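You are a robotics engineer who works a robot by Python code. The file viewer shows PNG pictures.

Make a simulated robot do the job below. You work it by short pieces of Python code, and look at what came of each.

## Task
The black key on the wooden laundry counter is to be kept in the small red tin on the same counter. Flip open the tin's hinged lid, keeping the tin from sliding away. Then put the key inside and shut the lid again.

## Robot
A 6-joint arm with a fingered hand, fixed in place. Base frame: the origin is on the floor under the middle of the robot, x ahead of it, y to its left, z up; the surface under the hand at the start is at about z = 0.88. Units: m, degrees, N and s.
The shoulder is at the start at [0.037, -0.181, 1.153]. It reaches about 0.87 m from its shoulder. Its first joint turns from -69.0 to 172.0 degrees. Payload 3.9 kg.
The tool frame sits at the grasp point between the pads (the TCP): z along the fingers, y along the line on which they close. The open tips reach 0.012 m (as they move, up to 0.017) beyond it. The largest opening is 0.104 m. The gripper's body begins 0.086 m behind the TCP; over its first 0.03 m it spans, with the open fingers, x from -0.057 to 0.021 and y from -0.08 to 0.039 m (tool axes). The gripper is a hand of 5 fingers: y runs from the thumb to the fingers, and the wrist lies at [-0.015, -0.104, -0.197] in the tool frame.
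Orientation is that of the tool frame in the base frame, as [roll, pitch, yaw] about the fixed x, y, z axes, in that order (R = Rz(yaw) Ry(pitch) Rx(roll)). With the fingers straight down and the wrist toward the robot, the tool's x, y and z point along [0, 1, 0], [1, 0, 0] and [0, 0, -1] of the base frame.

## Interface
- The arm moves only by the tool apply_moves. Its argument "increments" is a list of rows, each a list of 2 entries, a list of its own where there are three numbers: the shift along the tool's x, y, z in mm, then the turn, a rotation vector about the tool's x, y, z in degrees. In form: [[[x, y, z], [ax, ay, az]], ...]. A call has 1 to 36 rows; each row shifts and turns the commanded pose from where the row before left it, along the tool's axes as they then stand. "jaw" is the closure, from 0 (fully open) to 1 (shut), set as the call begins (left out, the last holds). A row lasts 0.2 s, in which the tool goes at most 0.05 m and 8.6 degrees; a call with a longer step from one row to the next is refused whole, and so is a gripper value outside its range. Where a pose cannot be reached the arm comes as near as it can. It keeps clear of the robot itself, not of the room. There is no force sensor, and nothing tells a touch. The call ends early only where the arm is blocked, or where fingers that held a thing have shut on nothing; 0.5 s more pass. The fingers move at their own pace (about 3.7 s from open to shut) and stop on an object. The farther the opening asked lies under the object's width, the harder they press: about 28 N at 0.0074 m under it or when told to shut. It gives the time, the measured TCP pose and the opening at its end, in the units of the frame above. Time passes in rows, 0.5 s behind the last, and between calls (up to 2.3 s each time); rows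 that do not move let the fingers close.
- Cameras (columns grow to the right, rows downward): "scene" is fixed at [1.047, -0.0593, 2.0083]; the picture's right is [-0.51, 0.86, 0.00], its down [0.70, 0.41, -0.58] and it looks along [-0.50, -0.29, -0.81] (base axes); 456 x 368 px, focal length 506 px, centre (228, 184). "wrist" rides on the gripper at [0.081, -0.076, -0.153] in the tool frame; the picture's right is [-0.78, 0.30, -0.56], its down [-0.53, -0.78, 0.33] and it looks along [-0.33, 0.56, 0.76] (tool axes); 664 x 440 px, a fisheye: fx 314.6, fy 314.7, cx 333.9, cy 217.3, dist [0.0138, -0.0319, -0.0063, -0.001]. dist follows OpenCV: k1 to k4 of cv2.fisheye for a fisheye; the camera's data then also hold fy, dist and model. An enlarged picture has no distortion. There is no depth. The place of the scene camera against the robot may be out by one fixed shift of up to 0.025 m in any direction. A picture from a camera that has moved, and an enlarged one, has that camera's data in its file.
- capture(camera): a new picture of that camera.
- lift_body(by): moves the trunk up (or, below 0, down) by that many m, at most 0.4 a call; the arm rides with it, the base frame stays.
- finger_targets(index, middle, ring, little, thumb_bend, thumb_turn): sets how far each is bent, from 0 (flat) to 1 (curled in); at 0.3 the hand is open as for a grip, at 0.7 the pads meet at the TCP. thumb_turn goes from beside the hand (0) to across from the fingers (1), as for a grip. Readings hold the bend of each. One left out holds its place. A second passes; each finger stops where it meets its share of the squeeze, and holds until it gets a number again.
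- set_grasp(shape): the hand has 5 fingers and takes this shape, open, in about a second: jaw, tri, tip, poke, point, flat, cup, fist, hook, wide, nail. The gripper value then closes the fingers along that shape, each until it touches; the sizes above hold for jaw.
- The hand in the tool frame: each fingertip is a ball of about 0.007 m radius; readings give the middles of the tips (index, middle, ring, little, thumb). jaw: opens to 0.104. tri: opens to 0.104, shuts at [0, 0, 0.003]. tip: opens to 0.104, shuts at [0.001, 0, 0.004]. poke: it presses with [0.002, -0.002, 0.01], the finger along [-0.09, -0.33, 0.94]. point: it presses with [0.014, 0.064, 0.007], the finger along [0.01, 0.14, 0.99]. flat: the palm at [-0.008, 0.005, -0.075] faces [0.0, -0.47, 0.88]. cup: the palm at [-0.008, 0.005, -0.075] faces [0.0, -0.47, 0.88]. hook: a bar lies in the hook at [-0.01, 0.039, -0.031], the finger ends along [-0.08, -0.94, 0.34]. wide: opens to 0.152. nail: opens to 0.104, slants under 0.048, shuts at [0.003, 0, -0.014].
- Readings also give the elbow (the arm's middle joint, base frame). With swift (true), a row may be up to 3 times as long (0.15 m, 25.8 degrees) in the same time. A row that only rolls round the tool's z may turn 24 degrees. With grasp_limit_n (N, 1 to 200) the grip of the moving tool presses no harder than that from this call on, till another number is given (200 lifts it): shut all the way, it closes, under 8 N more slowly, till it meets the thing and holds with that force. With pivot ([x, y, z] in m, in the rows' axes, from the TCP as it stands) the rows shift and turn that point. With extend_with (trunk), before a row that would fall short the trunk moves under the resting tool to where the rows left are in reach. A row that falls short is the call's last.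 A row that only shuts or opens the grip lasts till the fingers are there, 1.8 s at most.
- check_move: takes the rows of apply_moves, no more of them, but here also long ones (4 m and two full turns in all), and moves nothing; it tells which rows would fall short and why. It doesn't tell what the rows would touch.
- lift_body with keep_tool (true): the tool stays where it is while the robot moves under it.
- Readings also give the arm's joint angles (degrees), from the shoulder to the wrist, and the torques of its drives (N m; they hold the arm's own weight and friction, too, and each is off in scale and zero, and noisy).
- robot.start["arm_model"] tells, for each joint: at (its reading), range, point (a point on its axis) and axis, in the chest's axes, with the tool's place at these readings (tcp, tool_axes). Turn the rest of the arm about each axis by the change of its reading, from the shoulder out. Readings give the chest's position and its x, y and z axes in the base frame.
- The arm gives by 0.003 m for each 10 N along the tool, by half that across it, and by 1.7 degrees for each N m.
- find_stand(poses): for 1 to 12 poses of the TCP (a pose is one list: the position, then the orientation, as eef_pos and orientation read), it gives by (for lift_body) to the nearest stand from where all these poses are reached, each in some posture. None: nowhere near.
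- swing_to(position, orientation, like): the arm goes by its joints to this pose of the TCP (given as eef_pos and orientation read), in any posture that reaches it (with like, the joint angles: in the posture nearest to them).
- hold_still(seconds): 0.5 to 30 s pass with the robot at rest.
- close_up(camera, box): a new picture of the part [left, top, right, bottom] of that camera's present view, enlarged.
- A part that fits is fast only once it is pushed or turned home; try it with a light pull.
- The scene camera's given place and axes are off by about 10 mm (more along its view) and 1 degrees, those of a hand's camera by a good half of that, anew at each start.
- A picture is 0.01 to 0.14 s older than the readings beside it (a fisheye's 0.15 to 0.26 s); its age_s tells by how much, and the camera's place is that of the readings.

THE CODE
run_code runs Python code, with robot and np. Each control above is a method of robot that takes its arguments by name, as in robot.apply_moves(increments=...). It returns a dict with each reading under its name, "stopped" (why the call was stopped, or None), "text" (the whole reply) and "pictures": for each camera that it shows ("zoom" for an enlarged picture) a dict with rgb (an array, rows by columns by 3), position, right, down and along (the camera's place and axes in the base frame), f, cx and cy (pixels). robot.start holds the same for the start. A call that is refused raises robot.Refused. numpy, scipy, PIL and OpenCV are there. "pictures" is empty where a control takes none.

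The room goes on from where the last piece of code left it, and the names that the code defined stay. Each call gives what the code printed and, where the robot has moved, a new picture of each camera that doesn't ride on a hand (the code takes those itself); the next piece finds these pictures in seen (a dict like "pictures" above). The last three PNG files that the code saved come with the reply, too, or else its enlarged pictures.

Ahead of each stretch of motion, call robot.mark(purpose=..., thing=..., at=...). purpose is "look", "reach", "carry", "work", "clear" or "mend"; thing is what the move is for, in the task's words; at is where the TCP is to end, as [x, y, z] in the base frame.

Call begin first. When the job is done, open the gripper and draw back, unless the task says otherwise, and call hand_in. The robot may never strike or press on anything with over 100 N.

Request:
begin()

```text
The code runs in /workdir/runs/start0.
time_s: 0.0
eef_pos: [0.3541, -0.4966, 1.2317]
orientation: [-180.0, -0.1, 89.9]
grip_width: 0.1038
shape: jaw
bend: [0.3, 0.3, 0.3, 0.3, 0.3, 0.97]
fingertips: [[0.0059, 0.0575, 0.0028], [-0.0105, 0.0588, 0.004], [-0.0285, 0.0594, 0.0007], [-0.043, 0.0568, -0.0191], [0.0003, -0.0596, 0.0014]]
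joint angles: [48.8, 103.0, 0.0, 106.7, 104.0, -92.1, 16.2]
joint torques: [4.46, 10.14, 0.56, -1.26, -0.96, 0.67, -0.07]
elbow: [0.0108, -0.5051, 1.2255]
trunk travel left (down, up): [-0.261, 0.197]
chest position: [-0.0019, -0.0041, 1.1557]
chest axes: [[0.9947, 0.0004, -0.1025], [0.0, 1.0, 0.0042], [0.1025, -0.0042, 0.9947]]
at 0 s; pictures: scene
```

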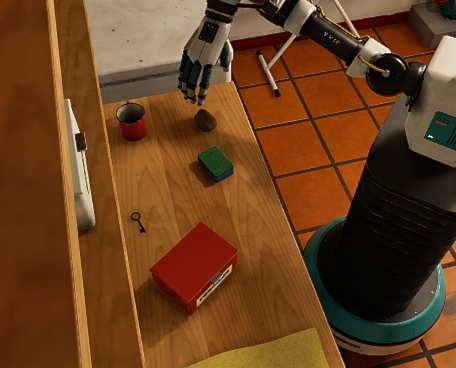

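```python
import json
print({k:v for k,v in robot.start.items() if k not in('pictures','text')})
from PIL import Image
def save(p,name,scale=1):
    im=Image.fromarray(np.asarray(p['rgb']).astype('uint8'))
    if scale!=1: im=im.resize((int(im.width*scale),int(im.height*scale)),Image.LANCZOS)
    im.save(name)
s=robot.capture(camera='scene')['pictures']['scene']
print({k:v for k,v in s.items() if k!='rgb'})
save(s,'scene.png',2.5)
z=robot.close_up(camera='scene',box=[135,210,255,325])['pictures']['zoom']
print({k:v for k,v in z.items() if k!='rgb'}, z['rgb'].shape)
save(z,'tin.png',2)
w=robot.capture(camera='wrist')['pictures']['wrist']
print({k:v for k,v in w.items() if k!='rgb'})
save(w,'wrist.png',1.5)
```

```text
{'stopped': None, 'time_s': 0.0, 'eef_pos': [0.3541, -0.4966, 1.2317], 'orientation': [-180.0, -0.1, 89.9], 'grip_width': 0.1038, 'shape': 'jaw', 'bend': [0.3, 0.3, 0.3, 0.3, 0.3, 0.97], 'fingertips': [[0.0059, 0.0575, 0.0028], [-0.0105, 0.0588, 0.004], [-0.0285, 0.0594, 0.0007], [-0.043, 0.0568, -0.0191], [0.0003, -0.0596, 0.0014]], 'joint angles': [48.8, 103.0, 0.0, 106.7, 104.0, -92.1, 16.2], 'joint torques': [4.46, 10.14, 0.56, -1.26, -0.96, 0.67, -0.07], 'elbow': [0.0108, -0.5051, 1.2255], 'trunk travel left (down, up)': [-0.261, 0.197], 'chest position': [-0.0019, -0.0041, 1.1557], 'chest axes': [[0.9947, 0.0004, -0.1025], [0.0, 1.0, 0.0042], [0.1025, -0.0042, 0.9947]], 'arm_model': {'at': [48.84, 103.03, 0.0, 106.73, 104.03, -92.05, 16.19], 'range': [[-66.0, 170.0], [-23.0, 147.0], [0.0, 0.0], [2.0, 144.0], [-164.0, 164.0], [-115.0, 115.0], [-172.0, 172.0]], 'point': [[0.0395, -0.1068, 0.0015], [0.0395, -0.1765, 0.0018], [0.0226, -0.2731, 0.0169], [0.0028, -0.4986, 0.0747], [0.0694, -0.4989, 0.1512], [0.222, -0.4998, 0.303], [0.2594, -0.5002, 0.2627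]], 'axis': [[-0.0004, -1.0, 0.0042], [-0.658, -0.0029, -0.753], [0.0, 0.0, 0.0], [-0.7336, 0.2285, 0.6401], [0.6791, 0.283, 0.6773], [0.2035, -0.9591, 0.1967], [0.6805, -0.0059, -0.7327]], 'slides': [False, False, False, False, False, False, False], 'tcp': [0.3461, -0.4863, 0.1173], 'tool_axes': [[0.0008, 1.0, -0.0073], [0.9947, -0.0001, 0.1025], [0.1025, -0.0073, -0.9947]]}}
{'position': array([ 1.047 , -0.0593,  2.0083]), 'right': array([-0.5074,  0.8617,  0.    ]), 'down': array([ 0.7019,  0.4133, -0.5801]), 'along': array([-0.4999, -0.2943, -0.8145]), 'f': 505.5, 'cx': 228.0, 'cy': 184.0, 'age_s': 0.092}
{'position': array([ 1.047 , -0.0593,  2.0083]), 'right': array([-0.5074,  0.8617,  0.    ]), 'down': array([ 0.7019,  0.4133, -0.5801]), 'along': array([-0.4999, -0.2943, -0.8145]), 'f': 1617.7, 'cx': 333.6, 'cy': -83.2, 'age_s': 0.092} (368, 456, 3)
{'position': array([ 0.2768, -0.4163,  1.3853]), 'right': array([ 0.2965, -0.7766,  0.5558]), 'down': array([-0.7775, -0.5342, -0.3317]), 'along': array([ 0.5546, -0.3338, -0.7622]), 'f': 314.6, 'cx': 333.9, 'cy': 217.3, 'fy': 314.7, 'dist': array([ 0.0138, -0.0319, -0.0063, -0.001 ]), 'model': 'fisheye', 'age_s': 0.164}
at 0 s; pictures: scene.png, tin.png, wrist.png
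```

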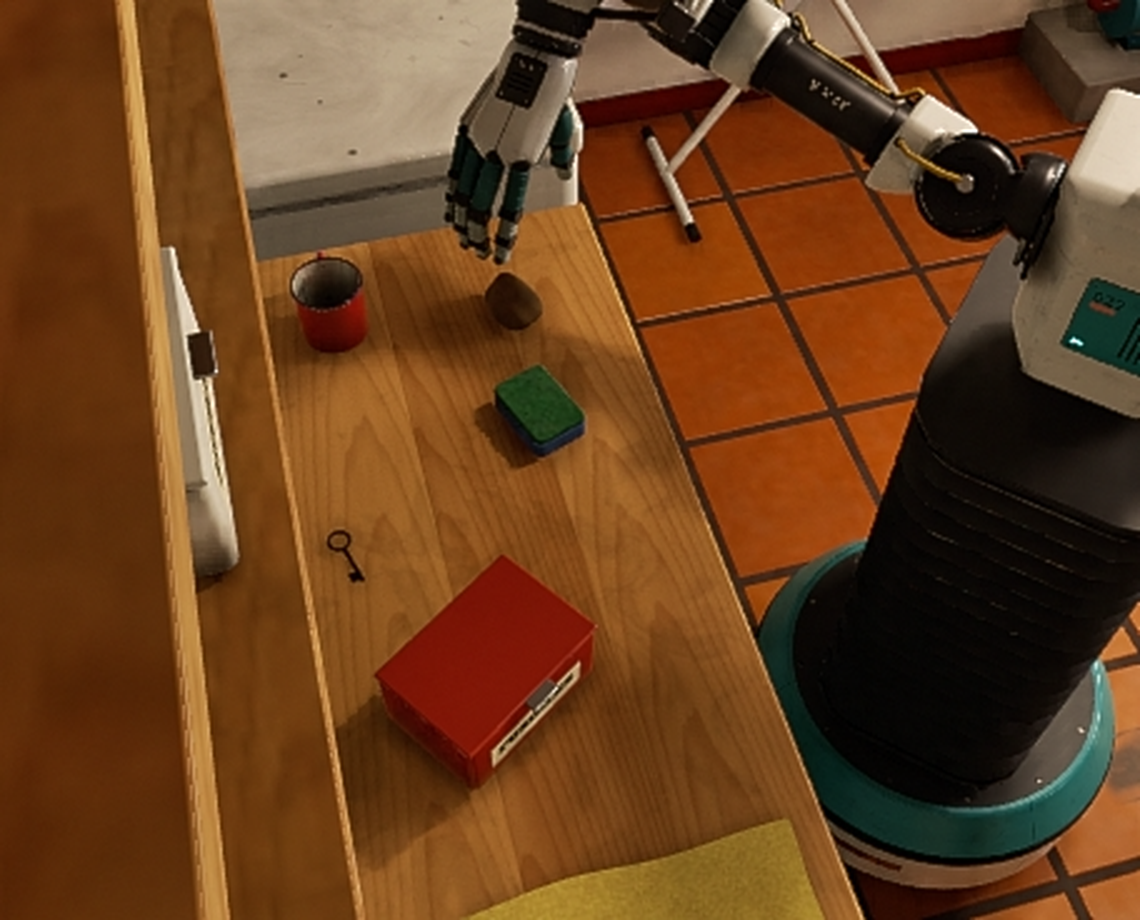

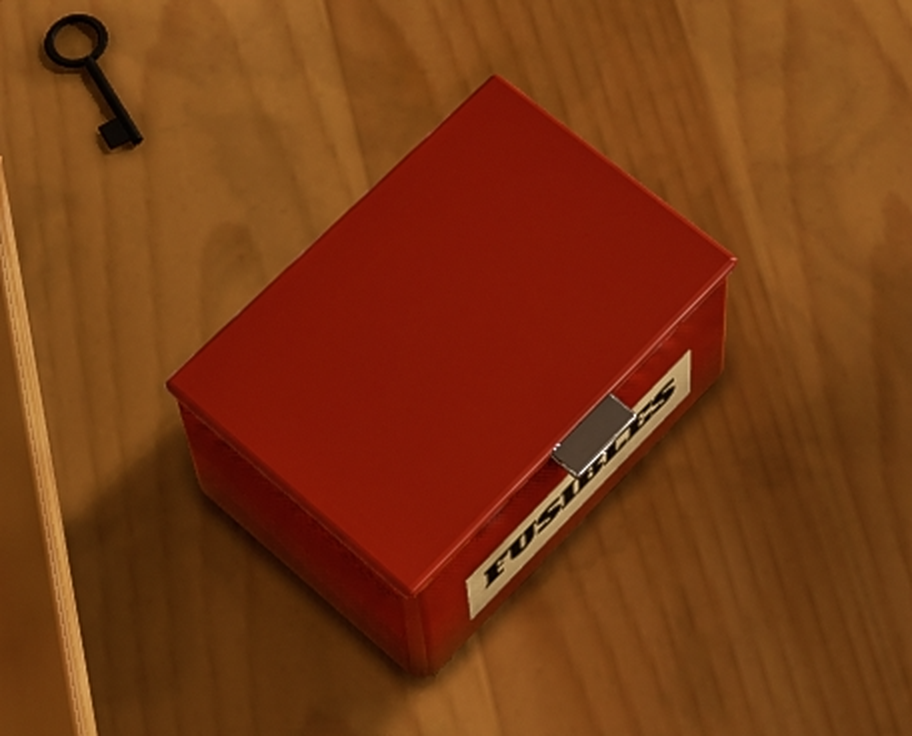

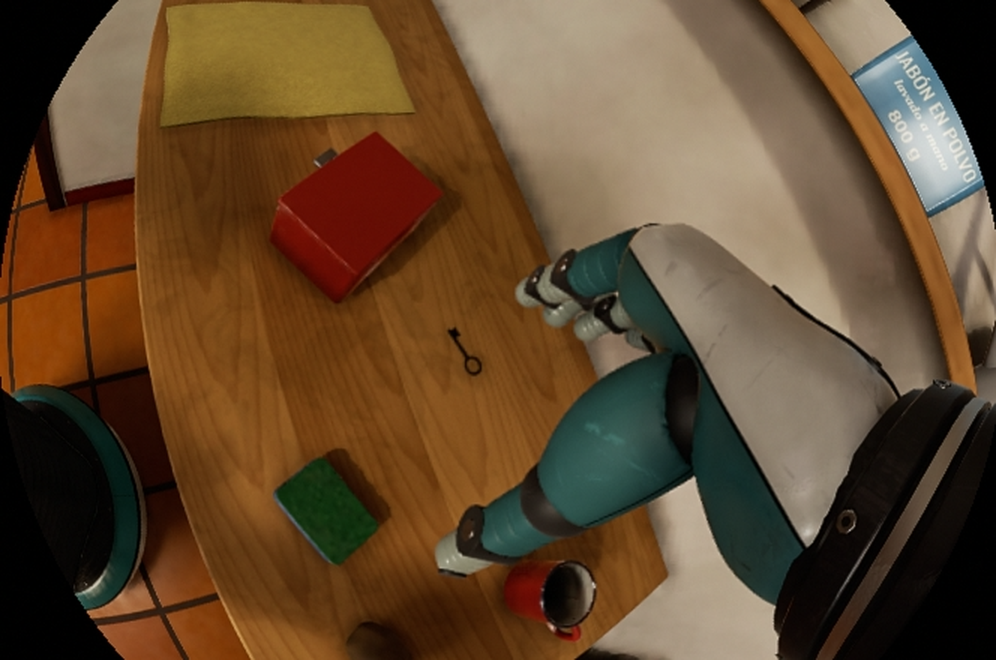

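```python
import cv2
def ray(p,u,v):
    if p.get('model')=='fisheye':
        K=np.array([[p['f'],0,p['cx']],[0,p['fy'],p['cy']],[0,0,1.]])
        x,y=cv2.fisheye.undistortPoints(np.array([[[u,v]]],float),K,np.array(p['dist'],float))[0,0]
    else:
        x=(u-p['cx'])/p['f'];y=(v-p['cy'])/p.get('fy',p['f'])
    d=np.array(p['along'])+x*np.array(p['right'])+y*np.array(p['down'])
    return np.array(p['position'],float),d/np.linalg.norm(d)
def onz(p,u,v,z):
    o,d=ray(p,u,v);return o+d*(z-o[2])/d[2]
def tri(rs):
    A=np.zeros((3,3));b=np.zeros(3)
    for o,d in rs:
        M=np.eye(3)-np.outer(d,d);A+=M;b+=M@o
    x=np.linalg.solve(A,b)
    return x,[float(np.linalg.norm(np.cross(x-o,d))) for o,d in rs]
def proj(p,X):
    X=np.atleast_2d(X)-np.array(p['position'])
    c=np.stack([X@np.array(p['right']),X@np.array(p['down']),X@np.array(p['along'])],1)
    if p.get('model')=='fisheye':
        r=np.hypot(c[:,0],c[:,1]);th=np.arctan2(r,c[:,2]);k=p['dist']
        td=th*(1+k[0]*th**2+k[1]*th**4+k[2]*th**6+k[3]*th**8)
        return np.stack([p['cx']+p['f']*td*c[:,0]/r,p['cy']+p['fy']*td*c[:,1]/r],1)
    return np.stack([p['cx']+p['f']*c[:,0]/c[:,2],p['cy']+p.get('fy',p['f'])*c[:,1]/c[:,2]],1)
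np.set_printoptions(precision=4,suppress=True)
s0,w0,z0=s,w,z
zw=robot.close_up(camera='wrist',box=[165,75,315,215])['pictures']['zoom']
print({k:v for k,v in zw.items() if k!='rgb'}, zw['rgb'].shape)
save(zw,'zw.png',2)
zk=robot.close_up(camera='wrist',box=[270,200,350,265])['pictures']['zoom']
print({k:v for k,v in zk.items() if k!='rgb'}, zk['rgb'].shape)
save(zk,'zk.png',2)
zks=robot.close_up(camera='scene',box=[105,195,175,251])['pictures']['zoom']
print({k:v for k,v in zks.items() if k!='rgb'}, zks['rgb'].shape)
save(zks,'zks.png',2)
for uv in [(495,75),(736,261),(411,594),(167,384),(612,396),(636,419),(577,475),(553,452)]:
    print(uv,onz(z0,uv[0]/2,uv[1]/2,0.96))
for uv in [(722,372),(425,678),(200,487),(75,42),(138,142)]:
    print(uv,onz(z0,uv[0]/2,uv[1]/2,0.88))
```

```text
{'position': array([ 0.2768, -0.4163,  1.3853]), 'right': array([ 0.2965, -0.7766,  0.5558]), 'down': array([-0.7775, -0.5342, -0.3317]), 'along': array([ 0.5546, -0.3338, -0.7622]), 'f': 1129.4, 'cx': 732.0, 'cy': 644.2, 'age_s': 0.164} (664, 664, 3)
{'position': array([ 0.2768, -0.4163,  1.3853]), 'right': array([ 0.2965, -0.7766,  0.5558]), 'down': array([-0.7775, -0.5342, -0.3317]), 'along': array([ 0.5546, -0.3338, -0.7622]), 'f': 2477.0, 'cx': 525.0, 'cy': 209.6, 'age_s': 0.164} (664, 664, 3)
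{'position': array([ 1.047 , -0.0593,  2.0083]), 'right': array([-0.5074,  0.8617,  0.    ]), 'down': array([ 0.7019,  0.4133, -0.5801]), 'along': array([-0.4999, -0.2943, -0.8145]), 'f': 3293.2, 'cx': 801.3, 'cy': -70.1, 'age_s': 0.092} (368, 456, 3)
(495, 75) [ 0.5331 -0.4373  0.96  ]
(736, 261) [ 0.5553 -0.3197  0.96  ]
(411, 594) [ 0.722  -0.3519  0.96  ]
(167, 384) [ 0.7003 -0.4694  0.96  ]
(612, 396) [ 0.6241 -0.3309  0.96  ]
(636, 419) [ 0.6274 -0.3191  0.96  ]
(577, 475) [ 0.6561 -0.3259  0.96  ]
(553, 452) [ 0.653  -0.3377  0.96  ]
(722, 372) [ 0.5619 -0.3205  0.88  ]
(425, 678) [ 0.7214 -0.3524  0.88  ]
(200, 487) [ 0.702  -0.4653  0.88  ]
(75, 42) [ 0.5678 -0.6227  0.88  ]
(138, 142) [ 0.593  -0.5728  0.88  ]
at 0 s; pictures: zw.png, zk.png, zks.png
```

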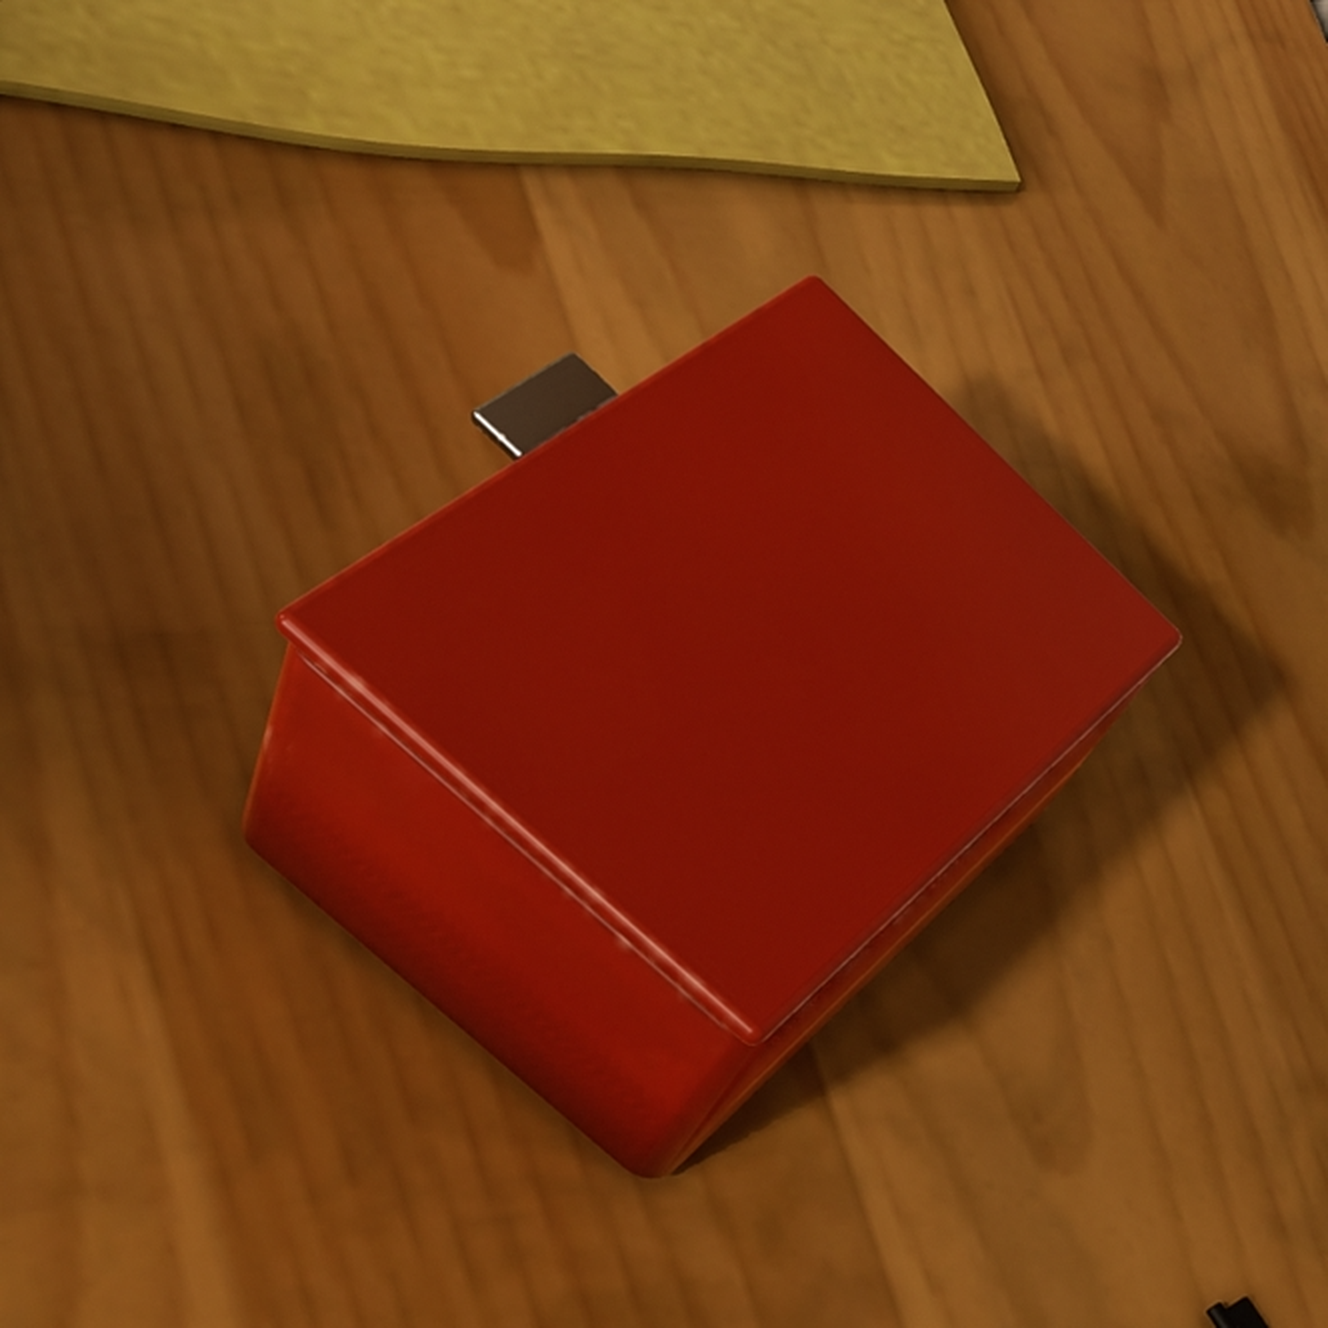

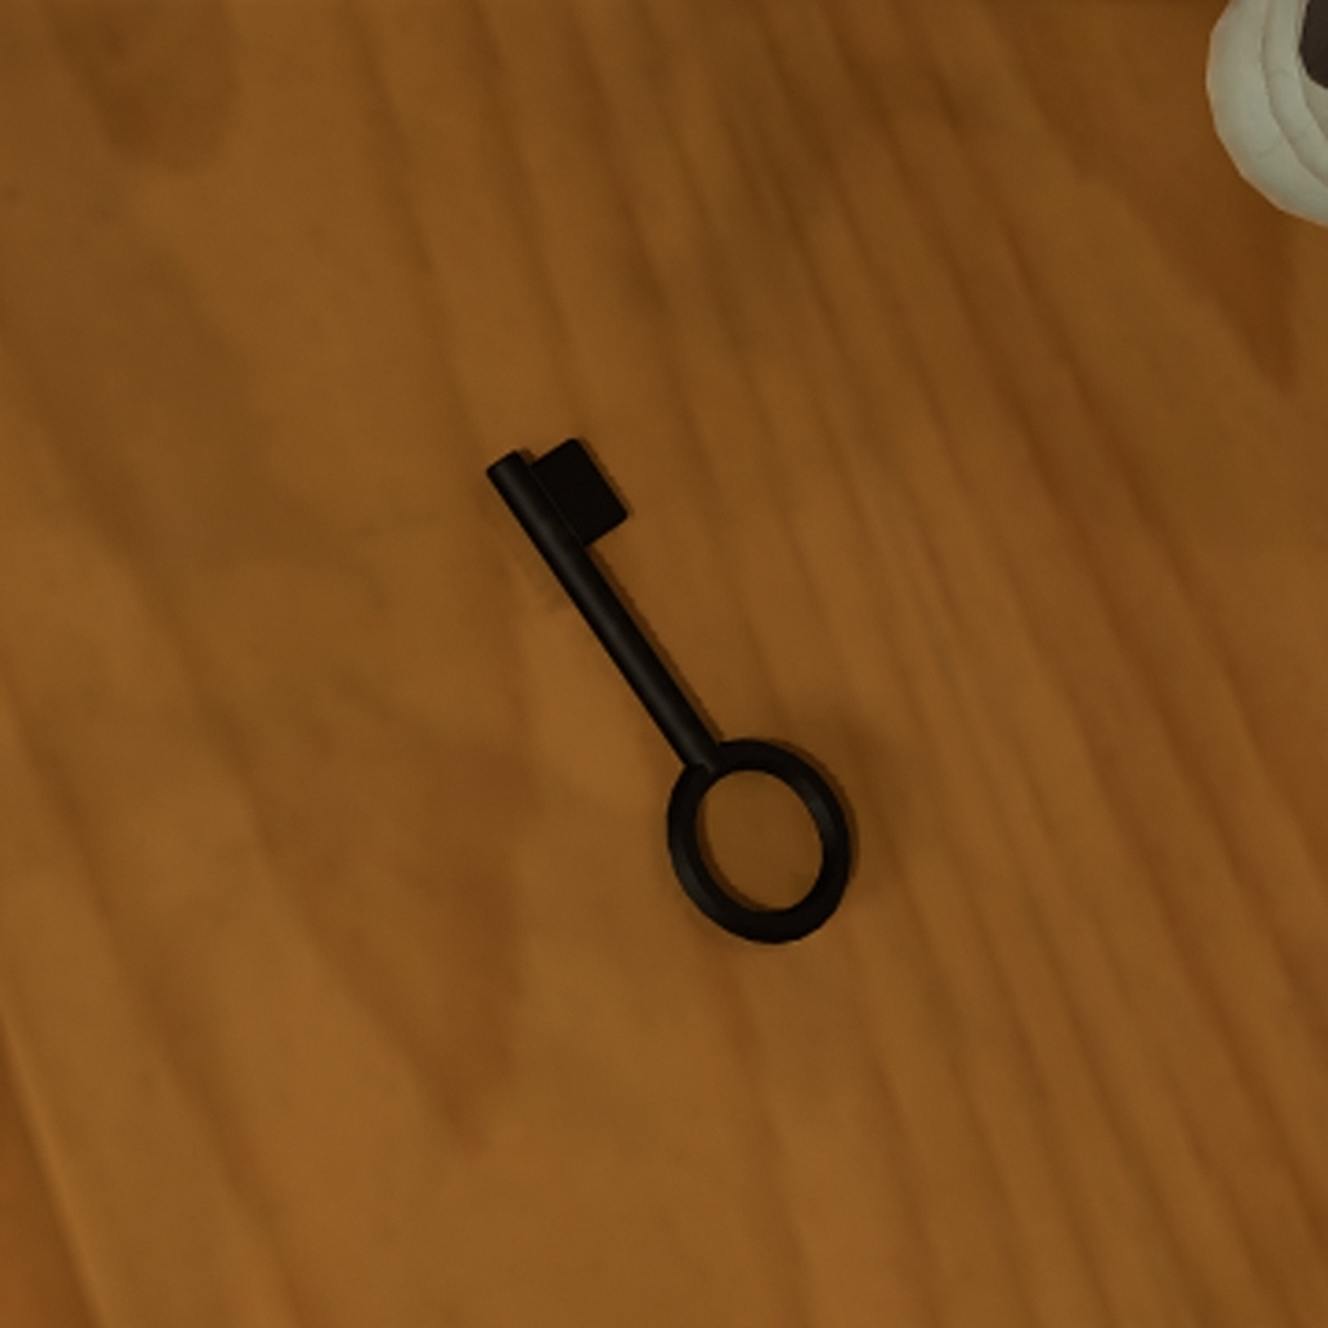

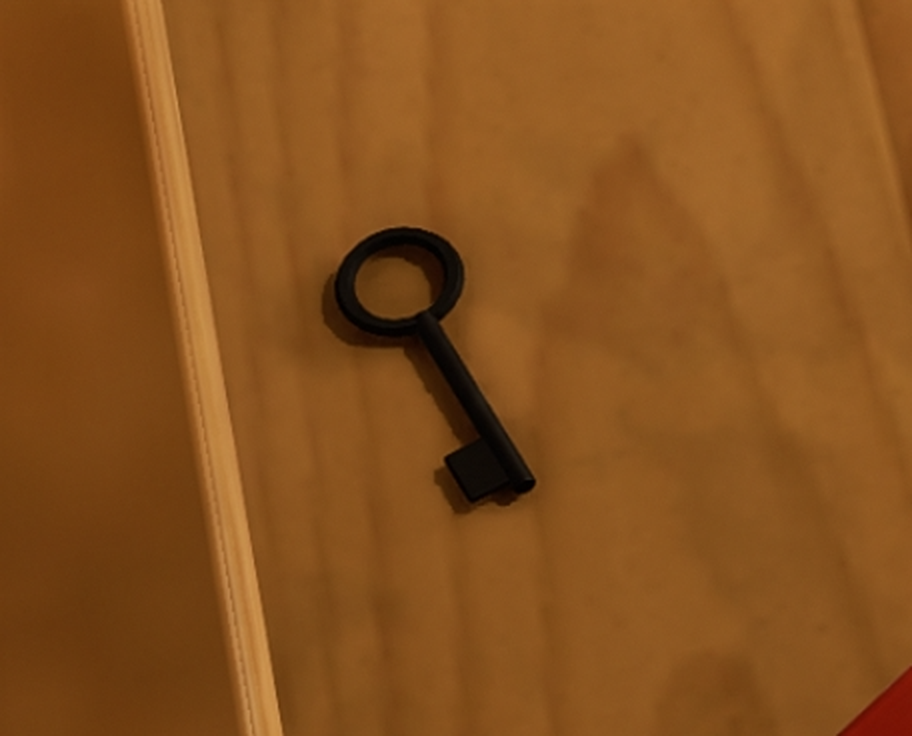

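```python
pairs={'BL(near,back)':((495,75),(752,1040)),'FL(near,front)':((736,261),(280,617)),'FR':((411,592),(815,277)),'BR':((167,384),(1181,633)),
'tabN':((636,419),(472,414)),'tabF':((577,475),(573,352)),'botFL':((722,372),(243,835))}
for k,(a,b) in pairs.items():
    print(k,*tri([ray(z0,a[0]/2,a[1]/2),ray(zw,b[0]/2,b[1]/2)]), onz(zw,b[0]/2,b[1]/2,0.96))
for k,(a,b) in {'ring':((399,281),(759,840)),'tip':((526,486),(503,462)),'bit':((445,458),(628,514))}.items():
    print(k,*tri([ray(zks,a[0]/2,a[1]/2),ray(zk,b[0]/2,b[1]/2)]), onz(zk,b[0]/2,b[1]/2,0.883))
print('bottoms',onz(zw,243/2,835/2,.88),onz(zw,652/2,1178/2,.88))
# counter edges
for uv in [(583,206),(860,915),(260,262)]: print(onz(s0,uv[0]/2.5,uv[1]/2.5,.88))
for uv in [(435,0),(540,235),(667,575),(140,200),(240,640)]: print(onz(w0,uv[0]/1.5,uv[1]/1.5,.88))
for n,uv,zz in [('mug',(328,285),.97),('stone',(513,300),.9),('sponge',(540,402),.91),('cloth',(788,822),.885)]: print(n,onz(s0,uv[0]/2.5,uv[1]/2.5,zz))
for zz in (1.2,1.3,1.4,1.5):
    print(zz,[onz(s0,u/2.5,v/2.5,zz) for u,v in[(210,0),(358,915)]],[onz(w0,u/1.5,v/1.5,zz) for u,v in[(770,0),(950,380)]])
print([ray(w0,u/1.5,v/1.5)[1] for u,v in[(770,0),(880,150),(950,380)]])
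```

```text
BL(near,back) [ 0.5341 -0.4332  0.9632] [0.0029158575668454144, 0.0029158575668452097] [ 0.5349 -0.4306  0.96  ]
FL(near,front) [ 0.5561 -0.3163  0.9638] [0.0026655165002287657, 0.0026655165002287705] [ 0.5575 -0.3129  0.96  ]
FR [ 0.7224 -0.3486  0.9649] [0.0023710501588158663, 0.0023710501588158467] [ 0.7264 -0.3456  0.96  ]
BR [ 0.7019 -0.4649  0.9656] [0.0021731482146290183, 0.0021731482146291033] [ 0.7064 -0.4634  0.96  ]
tabN [ 0.6274 -0.3158  0.9624] [0.0028400603254646996, 0.0028400603254644954] [ 0.6282 -0.3126  0.96  ]
tabF [ 0.6569 -0.3221  0.9646] [0.002770698547071177, 0.002770698547071147] [ 0.6598 -0.3185  0.96  ]
botFL [ 0.5593 -0.3195  0.8758] [0.0022002994571408406, 0.0022002994571407217] [ 0.5118 -0.3338  0.96  ]
ring [ 0.5668 -0.6223  0.8793] [0.0008311513731412609, 0.0008311513731414388] [ 0.5643 -0.6199  0.883 ]
tip [ 0.5924 -0.572   0.8795] [0.0010259929723035618, 0.0010259929723039143] [ 0.5899 -0.5699  0.883 ]
bit [ 0.5957 -0.5893  0.8802] [0.0009397538334683981, 0.0009397538334686398] [ 0.5935 -0.5874  0.883 ]
bottoms [ 0.556  -0.3183  0.88  ] [ 0.5365 -0.4315  0.88  ]
[ 0.0023 -0.6551  0.88  ]
[ 0.6461 -0.0017  0.88  ]
[ 0.2901 -0.9488  0.88  ]
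[ 1.284  -0.2037  0.88  ]
[ 0.8449 -0.6452  0.88  ]
[ 0.4136 -1.0857  0.88  ]
[ 0.499  -0.1509  0.88  ]
[ 0.1454 -0.4947  0.88  ]
mug [ 0.34   -0.7898  0.97  ]
stone [ 0.2007 -0.6358  0.9   ]
sponge [ 0.322  -0.5245  0.91  ]
cloth [ 0.6044 -0.0905  0.885 ]
1.2 [array([ 0.2287, -0.984 ,  1.2   ]), array([ 0.919 , -0.2884,  1.2   ])] [array([-14.2982,   3.6785,   1.2   ]), array([-51.8234,  95.8531,   1.2   ])]
1.3 [array([ 0.3299, -0.8696,  1.3   ]), array([ 0.9348, -0.2601,  1.3   ])] [array([-6.4326,  1.4687,  1.3   ]), array([-23.7067,  43.8998,   1.3   ])]
1.4 [array([ 0.4311, -0.7552,  1.4   ]), array([ 0.9507, -0.2317,  1.4   ])] [array([ 1.4331, -0.7411,  1.4   ]), array([ 4.41  , -8.0534,  1.4   ])]
1.5 [array([ 0.5324, -0.6408,  1.5   ]), array([ 0.9665, -0.2034,  1.5   ])] [array([ 9.2987, -2.9509,  1.5   ]), array([ 32.5266, -60.0067,   1.5   ])]
[array([ 0.9627, -0.2705,  0.0122]), array([ 0.8119, -0.5831,  0.0282]), array([ 0.476 , -0.8795,  0.0017])]
at 0 s; pictures: none, as the robot has not moved
```

```python
zt=robot.close_up(camera='scene',box=[180,243,250,300])['pictures']['zoom']
save(zt,'zt.png',2.5)
zh=robot.close_up(camera='scene',box=[160,0,290,110])['pictures']['zoom']
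save(zh,'zh.png',2.5)
zf=robot.close_up(camera='wrist',box=[260,140,500,400])['pictures']['zoom']
save(zf,'zf.png',1.5)
```

```text
at 0 s; pictures: zt.png, zh.png, zf.png
```

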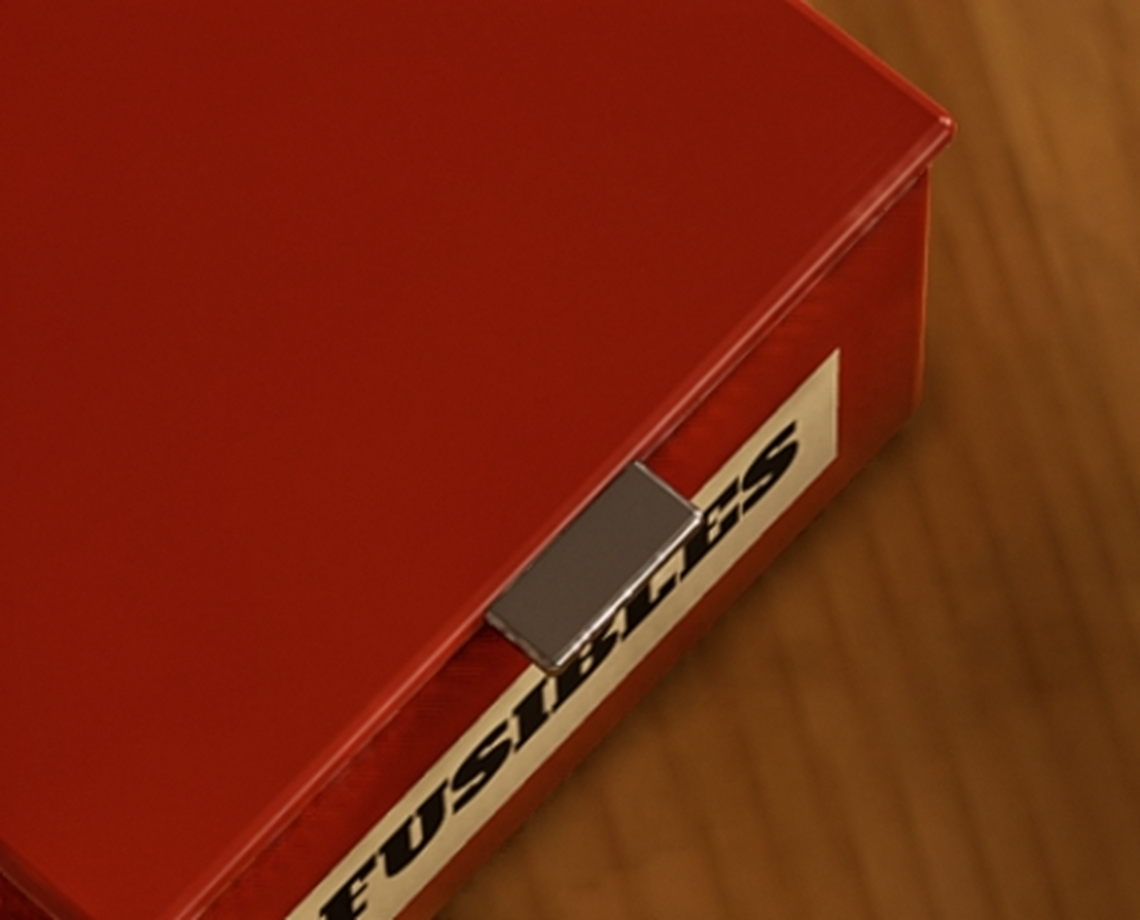

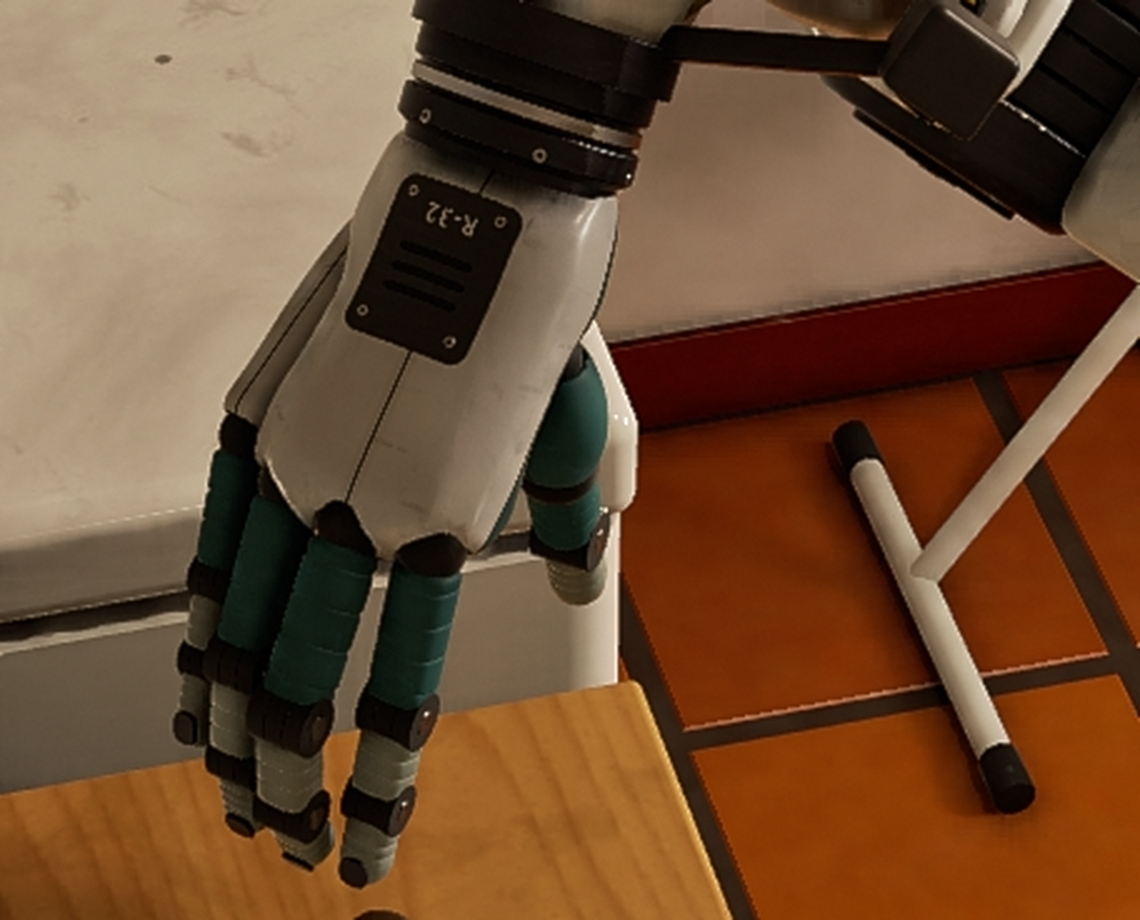

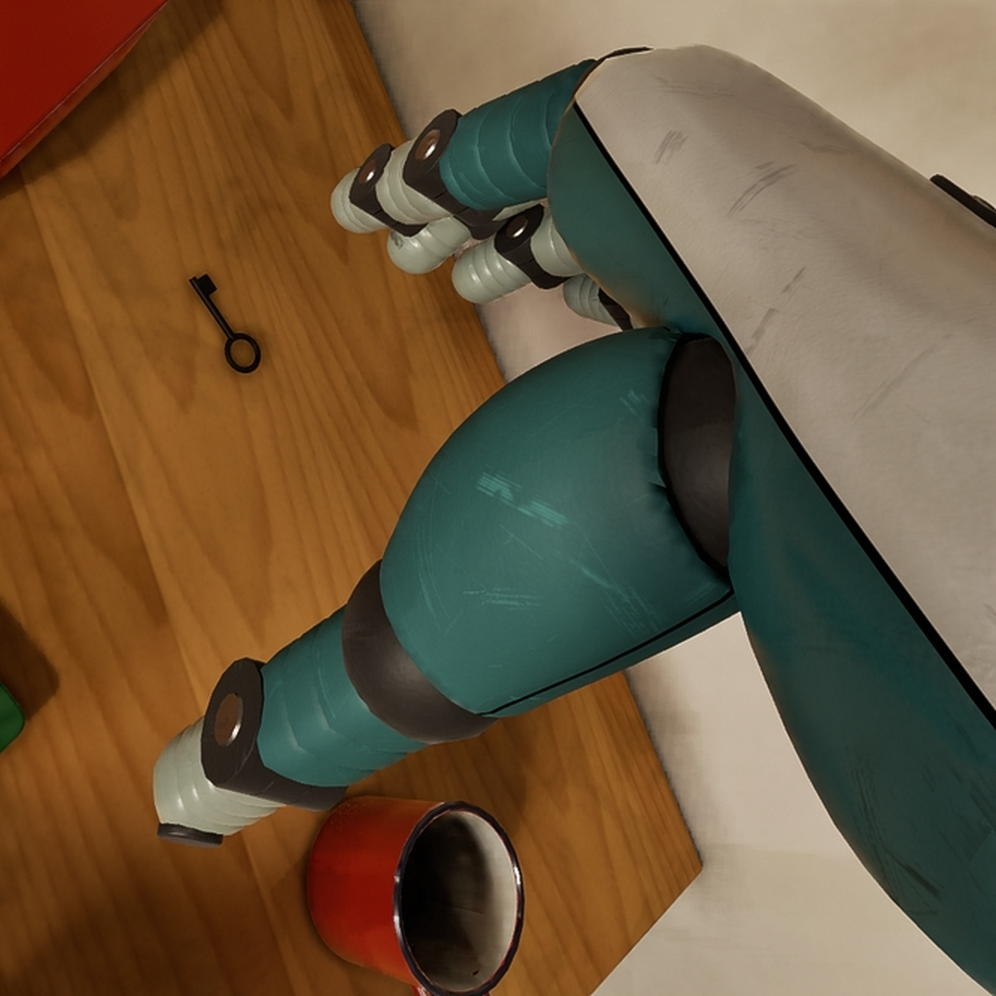

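```python
from scipy.spatial.transform import Rotation as Rot, Slerp
from scipy.optimize import least_squares
def pose(r): return np.array(r['eef_pos'],float),Rot.from_euler('xyz',r['orientation'],degrees=True).as_matrix()
p0,R0=pose(robot.start)
tips=np.array(robot.start['fingertips'])
print(proj(zf,p0+tips@R0.T)*1.5)
print(proj(zh,p0+tips@R0.T)*2.5)
for k,(a,b) in {'PIP':((428,715),(428,143)),'DIP':((405,810),(371,174)),'tip':((367,858),(360,202)),'thIP':((597,543),(229,720)),'thtip':((578,578),(200,785))}.items():
    x,e=tri([ray(zh,a[0]/2.5,a[1]/2.5),ray(zf,b[0]/1.5,b[1]/1.5)])
    print(k,R0.T@(x-p0),e)
am=robot.start['arm_model']
def fk(q,chest=None):
    cp,cR=chest if chest else (np.array(robot.start['chest position']),np.array(robot.start['chest axes']).T)
    R=np.eye(3);t=np.zeros(3);pts=[]
    for i in range(7):
        pt=np.array(am['point'][i]);ax=np.array(am['axis'][i]);pts.append(cp+cR@(R@pt+t))
        if np.linalg.norm(ax)<.5: continue
        Ri=Rot.from_rotvec(ax/np.linalg.norm(ax)*np.radians(q[i]-am['at'][i])).as_matrix()
        t=R@(pt-Ri@pt)+t;R=R@Ri
    return cp+cR@(R@np.array(am['tcp'])+t),cR@R@np.array(am['tool_axes']).T,np.array(pts)
q0=np.array(robot.start['joint angles'])
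print(fk(q0))
def ik(p,R,qi,chest=None):
    idx=[0,1,3,4,5,6]
    def f(x):
        q=np.zeros(7);q[idx]=x;pp,RR,_=fk(q,chest)
        return np.r_[(pp-p)*1000,Rot.from_matrix(RR@R.T).as_rotvec()*200]
    r=least_squares(f,np.array(qi)[idx]);q=np.zeros(7);q[idx]=r.x
    return q,r.cost
```

```text
[[348.3757 211.4961]
 [400.4288 248.5984]
 [466.4372 283.258 ]
 [571.3489 298.4534]
 [181.086  775.9803]]
[[401.417  864.5416]
 [344.7407 847.6048]
 [283.8064 814.3307]
 [236.8213 731.37  ]
 [614.8582 582.9368]]
PIP [ 0.0121  0.0468 -0.04  ] [0.0034418994827826, 0.0034418994827823545]
DIP [ 0.0092  0.0558 -0.0145] [0.002659643985873041, 0.002659643985873247]
tip [0.0013 0.062  0.0014] [0.0029844642634844457, 0.0029844642634844925]
thIP [ 0.0018 -0.0521 -0.0165] [0.00285889325300523, 0.0028588932530053757]
thtip [-0.0085 -0.059   0.0053] [0.002587352750921539, 0.002587352750921474]
(array([ 0.3544, -0.491 ,  1.2345]), array([[ 0.0007,  0.9999, -0.0013],
       [ 1.    , -0.0008, -0.0028],
       [-0.0029, -0.0013, -1.    ]]), array([[ 0.0375, -0.1109,  1.1527],
       [ 0.0376, -0.1806,  1.1527],
       [ 0.0224, -0.2773,  1.169 ],
       [ 0.0087, -0.5031,  1.2275],
       [ 0.0828, -0.5037,  1.2967],
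       [ 0.2502, -0.5053,  1.432 ],
       [ 0.2833, -0.5055,  1.3881]]))
at 0 s; pictures: none, as the robot has not moved
```

```python
ang=np.radians(-10.9)
U=np.array([np.cos(ang),np.sin(ang),0]);N=np.array([-np.sin(ang),np.cos(ang),0]);Z=np.array([0,0,1.])
H=np.array([0.618,-0.449,0.958])
fdir=np.array([0.04,0.87,0.48]);fdir/=np.linalg.norm(fdir)
tip_t=np.array([0.012,0.10,-0.022])
def Rfinger(psi,slope,roll):
    psi,slope,roll=np.radians([psi,slope,roll])
    h=-N*np.cos(psi)+U*np.sin(psi)
    f=h*np.cos(slope)-Z*np.sin(slope)
    l=np.cross(Z,h)
    B=np.stack([f,l,np.cross(f,l)],1)
    lt=np.array([1.,0,0]);lt-=fdir*(lt@fdir);lt/=np.linalg.norm(lt)
    A=np.stack([fdir,lt,np.cross(fdir,lt)],1)
    return Rot.from_rotvec(f*roll).as_matrix()@B@A.T
sph=[((x,y,z),.01) for x in(-.048,-.03,-.01) for y,z in((.031,-.03),(.02,-.07),(0,-.022),(-.01,-.04))]+[((0,-.06,.002),.008),((0,-.045,-.04),.012),((.008,.022,-.07),.013),((-.015,-.045,-.12),.035),((-.015,-.104,-.197),.05),((.081,-.076,-.153),.03),((-.04,-.02,-.09),.018)]
SP=np.array([a for a,b in sph]);SR=np.array([b for a,b in sph])
def boxd(P,lo,hi):
    d=np.maximum(np.maximum(lo-P,P-hi),0);return np.linalg.norm(d,axis=1)
def clear(p,R,a,SP=SP,SR=SR):
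    P=p+SP@R.T;L=(P-H)@np.stack([U,N,Z],1)
    db=boxd(L,np.array([-.085,0,-.08]),np.array([.085,.12,0]))-SR
    a=np.radians(a);e=N*np.cos(a)+Z*np.sin(a);m=-N*np.sin(a)+Z*np.cos(a)
    L2=(P-H)@np.stack([U,e,m],1)
    dl=boxd(L2,np.array([-.085,0,0]),np.array([.085,.12,.006]))-SR
    return db.min(),dl.min(),(P[:,2]-SR-.878).min()
def arcpt(a,r=.126,off=.007,u=-.004):
    a=np.radians(a);e=N*np.cos(a)+Z*np.sin(a);m=-N*np.sin(a)+Z*np.cos(a)
    return H+U*u+e*r-m*off
for psi in(35,45,55,65):
  for slope in(15,25):
    for roll in(0,30,60):
        R=Rfinger(psi,slope,roll);out=[];cl=[]
        q=q0
        for a in(-4,30,60,90,105):
            p=arcpt(a)-R@tip_t;q,c=ik(p,R,q);cl.append(clear(p,R,max(a,0)))
            if a in(-4,105): out.append(np.round(q[[0,1,3,4,5,6]]).astype(int))
            if a==-4: el=fk(q)[2][3]
        print(psi,slope,roll,'rot',round(np.degrees(Rot.from_matrix(R@R0.T).magnitude())),*out,np.round(np.min(cl,0),3),np.round(el,2))
```

```text
35 15 0 rot 69 [-50 193 101 102 -44 149] [-29 164 110  86 -52 133] [ 0.021  0.02  -0.005] [ 0.32 -0.11  1.31]
35 15 30 rot 84 [ 38 -16  84 -57 -82  84] [  51    7   97  -34 -100   67] [0.033 0.03  0.004] [ 0.23 -0.09  0.9 ]
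35 15 60 rot 104 [ 34 -17  86 -59 -68 113] [ 46   7 101 -31 -89  95] [0.047 0.046 0.007] [ 0.21 -0.09  0.89]
35 25 0 rot 68 [-46 192 100 116 -37 133] [-27 165 104 104 -48 115] [0.022 0.024 0.022] [ 0.31 -0.11  1.33]
35 25 30 rot 85 [ 44 -14  86 -47 -93  81] [  58    9   94  -26 -111   68] [0.042 0.037 0.029] [ 0.26 -0.1   0.92]
35 25 60 rot 107 [ 39 -16  89 -48 -79 108] [  53    9  100  -23 -100   97] [0.057 0.055 0.025] [ 0.24 -0.09  0.9 ]
45 15 0 rot 59 [-47 186 111  78 -42 160] [-24 154 116  69 -53 131] [ 0.008  0.007 -0.005] [ 0.32 -0.15  1.33]
45 15 30 rot 75 [ 34 -15  94 -49 -79  71] [  47   13  106  -21 -102   62] [0.023 0.017 0.004] [ 0.21 -0.1   0.88]
45 15 60 rot 96 [ 29 -15  97 -47 -65  99] [ 41  14 110 -16 -90  91] [0.037 0.037 0.007] [ 0.19 -0.09  0.87]
45 25 0 rot 58 [-42 185 110  92 -33 143] [-22 156 111  90 -46 114] [0.008 0.011 0.022] [ 0.3  -0.15  1.35]
45 25 30 rot 76 [ 40 -12  95 -40 -92  69] [  54   15  102  -14 -113   63] [0.028 0.024 0.029] [ 0.24 -0.11  0.9 ]
45 25 60 rot 99 [ 35 -14  99 -38 -79  96] [  49   16  108   -9 -102   93] [0.047 0.045 0.025] [ 0.22 -0.1   0.89]
55 15 0 rot 50 [-45 176 117  56 -45 164] [-20 140 120  56 -54 123] [ 0.     0.    -0.005] [ 0.31 -0.2   1.34]
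55 15 30 rot 66 [ 30 -12 103 -38 -79  60] [  43   22  113   -5 -103   61] [0.01  0.003 0.004] [ 0.2  -0.11  0.87]
55 15 60 rot 89 [ 25 -12 106 -33 -65  86] [ 36  26 118   2 -90  93] [0.027 0.026 0.007] [ 0.17 -0.11  0.86]
55 25 0 rot 48 [  41   -9   96  -40 -100   33] [  56   18  100  -14 -118   26] [0.    0.001 0.022] [ 0.25 -0.13  0.9 ]
55 25 30 rot 66 [ 37  -9 103 -30 -93  59] [  51   23  109    2 -114   62] [0.014 0.01  0.029] [ 0.23 -0.13  0.89]
55 25 60 rot 91 [ 32  -9 107 -26 -81  86] [  44   27  115   10 -102   94] [0.036 0.033 0.025] [ 0.21 -0.13  0.87]
65 15 0 rot 40 [ 31  -8 105 -36 -86  26] [  44   27  113   -2 -107   28] [-0.01  -0.01  -0.005] [ 0.2  -0.14  0.87]
65 15 30 rot 57 [ 27  -6 111 -24 -81  52] [ 36  37 119  16 -98  65] [-0.003 -0.005  0.004] [ 0.18 -0.15  0.86]
65 15 60 rot 82 [ 22  -4 113 -16 -68  78] [ 28  44 122  22 -80 100] [0.015 0.014 0.007] [ 0.16 -0.15  0.84]
65 25 0 rot 38 [  38   -5  103  -30 -100   24] [  53   27  106    2 -118   25] [-0.01  -0.007  0.022] [ 0.24 -0.15  0.89]
65 25 30 rot 57 [ 34  -3 110 -17 -96  52] [  46   35  113   22 -111   64] [ 0.001 -0.     0.029] [ 0.22 -0.16  0.88]
65 25 60 rot 83 [ 29  -2 114 -11 -84  80] [ 38  43 119  31 -94  99] [0.023 0.02  0.025] [ 0.19 -0.17  0.86]
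at 0 s; pictures: none, as the robot has not moved
```

```python
def Rdown(az,tilt=0,side=0):
    # az: azimuth of tool y ; tilt>0: fingers (z) lean toward +y (wrist lower); side>0: z leans toward +x
    a=np.radians(az);y=np.array([np.cos(a),np.sin(a),0]);z=-Z;x=np.cross(y,z)
    return np.stack([x,y,z],1)@Rot.from_euler('x',-tilt,degrees=True).as_matrix()@Rot.from_euler('y',side,degrees=True).as_matrix()
def follow(poses,q,chest=None,n=8):
    out=[]
    for (pa,Ra),(pb,Rb) in zip(poses[:-1],poses[1:]):
        sl=Slerp([0,1],Rot.from_matrix([Ra,Rb]))
        for t in np.linspace(0,1,n+1)[1:]:
            q,c=ik(pa+(pb-pa)*t,sl(t).as_matrix(),q,chest)
        pts=fk(q,chest)[2]
        print(np.round(pb,3),np.round(q[[0,1,3,4,5,6]]).astype(int),round(c,2),'elbow',np.round(pts[3],2),'wrist',np.round(pts[5],2))
    return q
hk=np.array([-0.01,0.025,-0.01])
for up in (0,0.12):
  ch=(np.array(robot.start['chest position'])+Z*up,np.array(robot.start['chest axes']).T)
  for tilt in (0,-15):
    Rh=Rdown(79,tilt)
    ps=[(p0+Z*up,R0)]+[(arcpt(a)-Rh@hk,Rh) for a in(-4,45,105)]+[(np.array([.57,-.61,.89]),Rdown(-10)),(np.array([.57,-.5,1.15]),Rdown(-10)),(np.array([.63,-.38,.9]),Rdown(-10))]
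    print(up,tilt);follow(ps,q0,ch)
```

```text
0 0
[ 0.623 -0.348  0.932] [-81 159   4 215 -94 -98] 4.18 elbow [ 0.35 -0.3   1.14] wrist [ 0.61 -0.45  1.13]
[ 0.617 -0.379  1.032] [ -70  157    5  212 -101  -96] 64.53 elbow [ 0.34 -0.31  1.2 ] wrist [ 0.6  -0.48  1.23]
[ 0.595 -0.496  1.072] [ -64  148    6  205 -102 -103] 1033.43 elbow [ 0.31 -0.36  1.22] wrist [ 0.53 -0.56  1.27]
[ 0.57 -0.61  0.89] [-60 137  46 188 -31 -41] 0.0 elbow [ 0.27 -0.41  1.22] wrist [ 0.46 -0.61  1.09]
[ 0.57 -0.5   1.15] [-19 145  74 147 -41   1] 0.0 elbow [ 0.18 -0.37  1.38] wrist [ 0.46 -0.5   1.35]
[ 0.63 -0.38  0.9 ] [-48 146  90  52  -6 102] 0.0 elbow [ 0.28 -0.37  1.29] wrist [ 0.52 -0.38  1.1 ]
0 -15
[ 0.623 -0.35   0.939] [-69 164  25 198 -81 -97] 0.0 elbow [ 0.35 -0.27  1.21] wrist [ 0.63 -0.4   1.16]
[ 0.617 -0.38   1.039] [-68 162   8 197 -99 -94] 9.77 elbow [ 0.35 -0.28  1.21] wrist [ 0.62 -0.43  1.26]
[ 0.594 -0.498  1.078] [ -63  153    9  191  -99 -103] 552.9 elbow [ 0.32 -0.33  1.23] wrist [ 0.56 -0.52  1.29]
[ 0.57 -0.61  0.89] [-110  139  -31  212  -67  -26] 0.0 elbow [ 0.25 -0.4   1.02] wrist [ 0.46 -0.61  1.09]
[ 0.57 -0.5   1.15] [ -85  150  -47  193 -101  -14] 0.0 elbow [ 0.32 -0.35  1.12] wrist [ 0.46 -0.5   1.35]
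[ 0.63 -0.38  0.9 ] [-120  163  -60  191  -78    1] 0.0 elbow [ 0.28 -0.28  0.94] wrist [ 0.52 -0.38  1.1 ]
0.12 0
[ 0.623 -0.348  0.932] [ 76  21  19  43 -94 -97] 30.23 elbow [ 0.34 -0.3   1.2 ] wrist [ 0.61 -0.45  1.13]
[ 0.617 -0.379  1.032] [  85   24   19   42 -104  -94] 7.87 elbow [ 0.34 -0.31  1.25] wrist [ 0.61 -0.48  1.23]
[ 0.595 -0.496  1.072] [  89   34   19   40 -107 -101] 550.7 elbow [ 0.31 -0.36  1.27] wrist [ 0.55 -0.57  1.27]
[ 0.57 -0.61  0.89] [ 49  40  42  41 -58 -22] 0.0 elbow [ 0.23 -0.4   1.11] wrist [ 0.46 -0.61  1.09]
[ 0.57 -0.5   1.15] [  57   41   85   34 -100    3] 0.0 elbow [ 0.25 -0.4   1.14] wrist [ 0.46 -0.5   1.35]
[ 0.63 -0.38  0.9 ] [ 39  18  74  12 -71   5] 0.0 elbow [ 0.24 -0.28  1.03] wrist [ 0.52 -0.38  1.1 ]
0.12 -15
[ 0.623 -0.35   0.939] [ 74  15  26  28 -96 -91] 0.0 elbow [ 0.35 -0.27  1.18] wrist [ 0.63 -0.4   1.16]
[ 0.617 -0.38   1.039] [  80   19   33   29 -109  -88] 0.0 elbow [ 0.35 -0.29  1.22] wrist [ 0.62 -0.43  1.26]
[ 0.594 -0.498  1.078] [  92   28   16   24 -104 -102] 202.72 elbow [ 0.33 -0.34  1.28] wrist [ 0.57 -0.53  1.3 ]
[ 0.57 -0.61  0.89] [ 81  38  -6  36 -42 -45] 0.0 elbow [ 0.3  -0.39  1.23] wrist [ 0.46 -0.61  1.09]
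[ 0.57 -0.5   1.15] [139  34 -58 -15 -34 -14] 0.0 elbow [ 0.22 -0.36  1.48] wrist [ 0.46 -0.5   1.35]
[ 0.63 -0.38  0.9 ] [102  16 -48  12 -11 -17] 0.0 elbow [ 0.35 -0.27  1.33] wrist [ 0.52 -0.38  1.1 ]
at 0 s; pictures: none, as the robot has not moved
```

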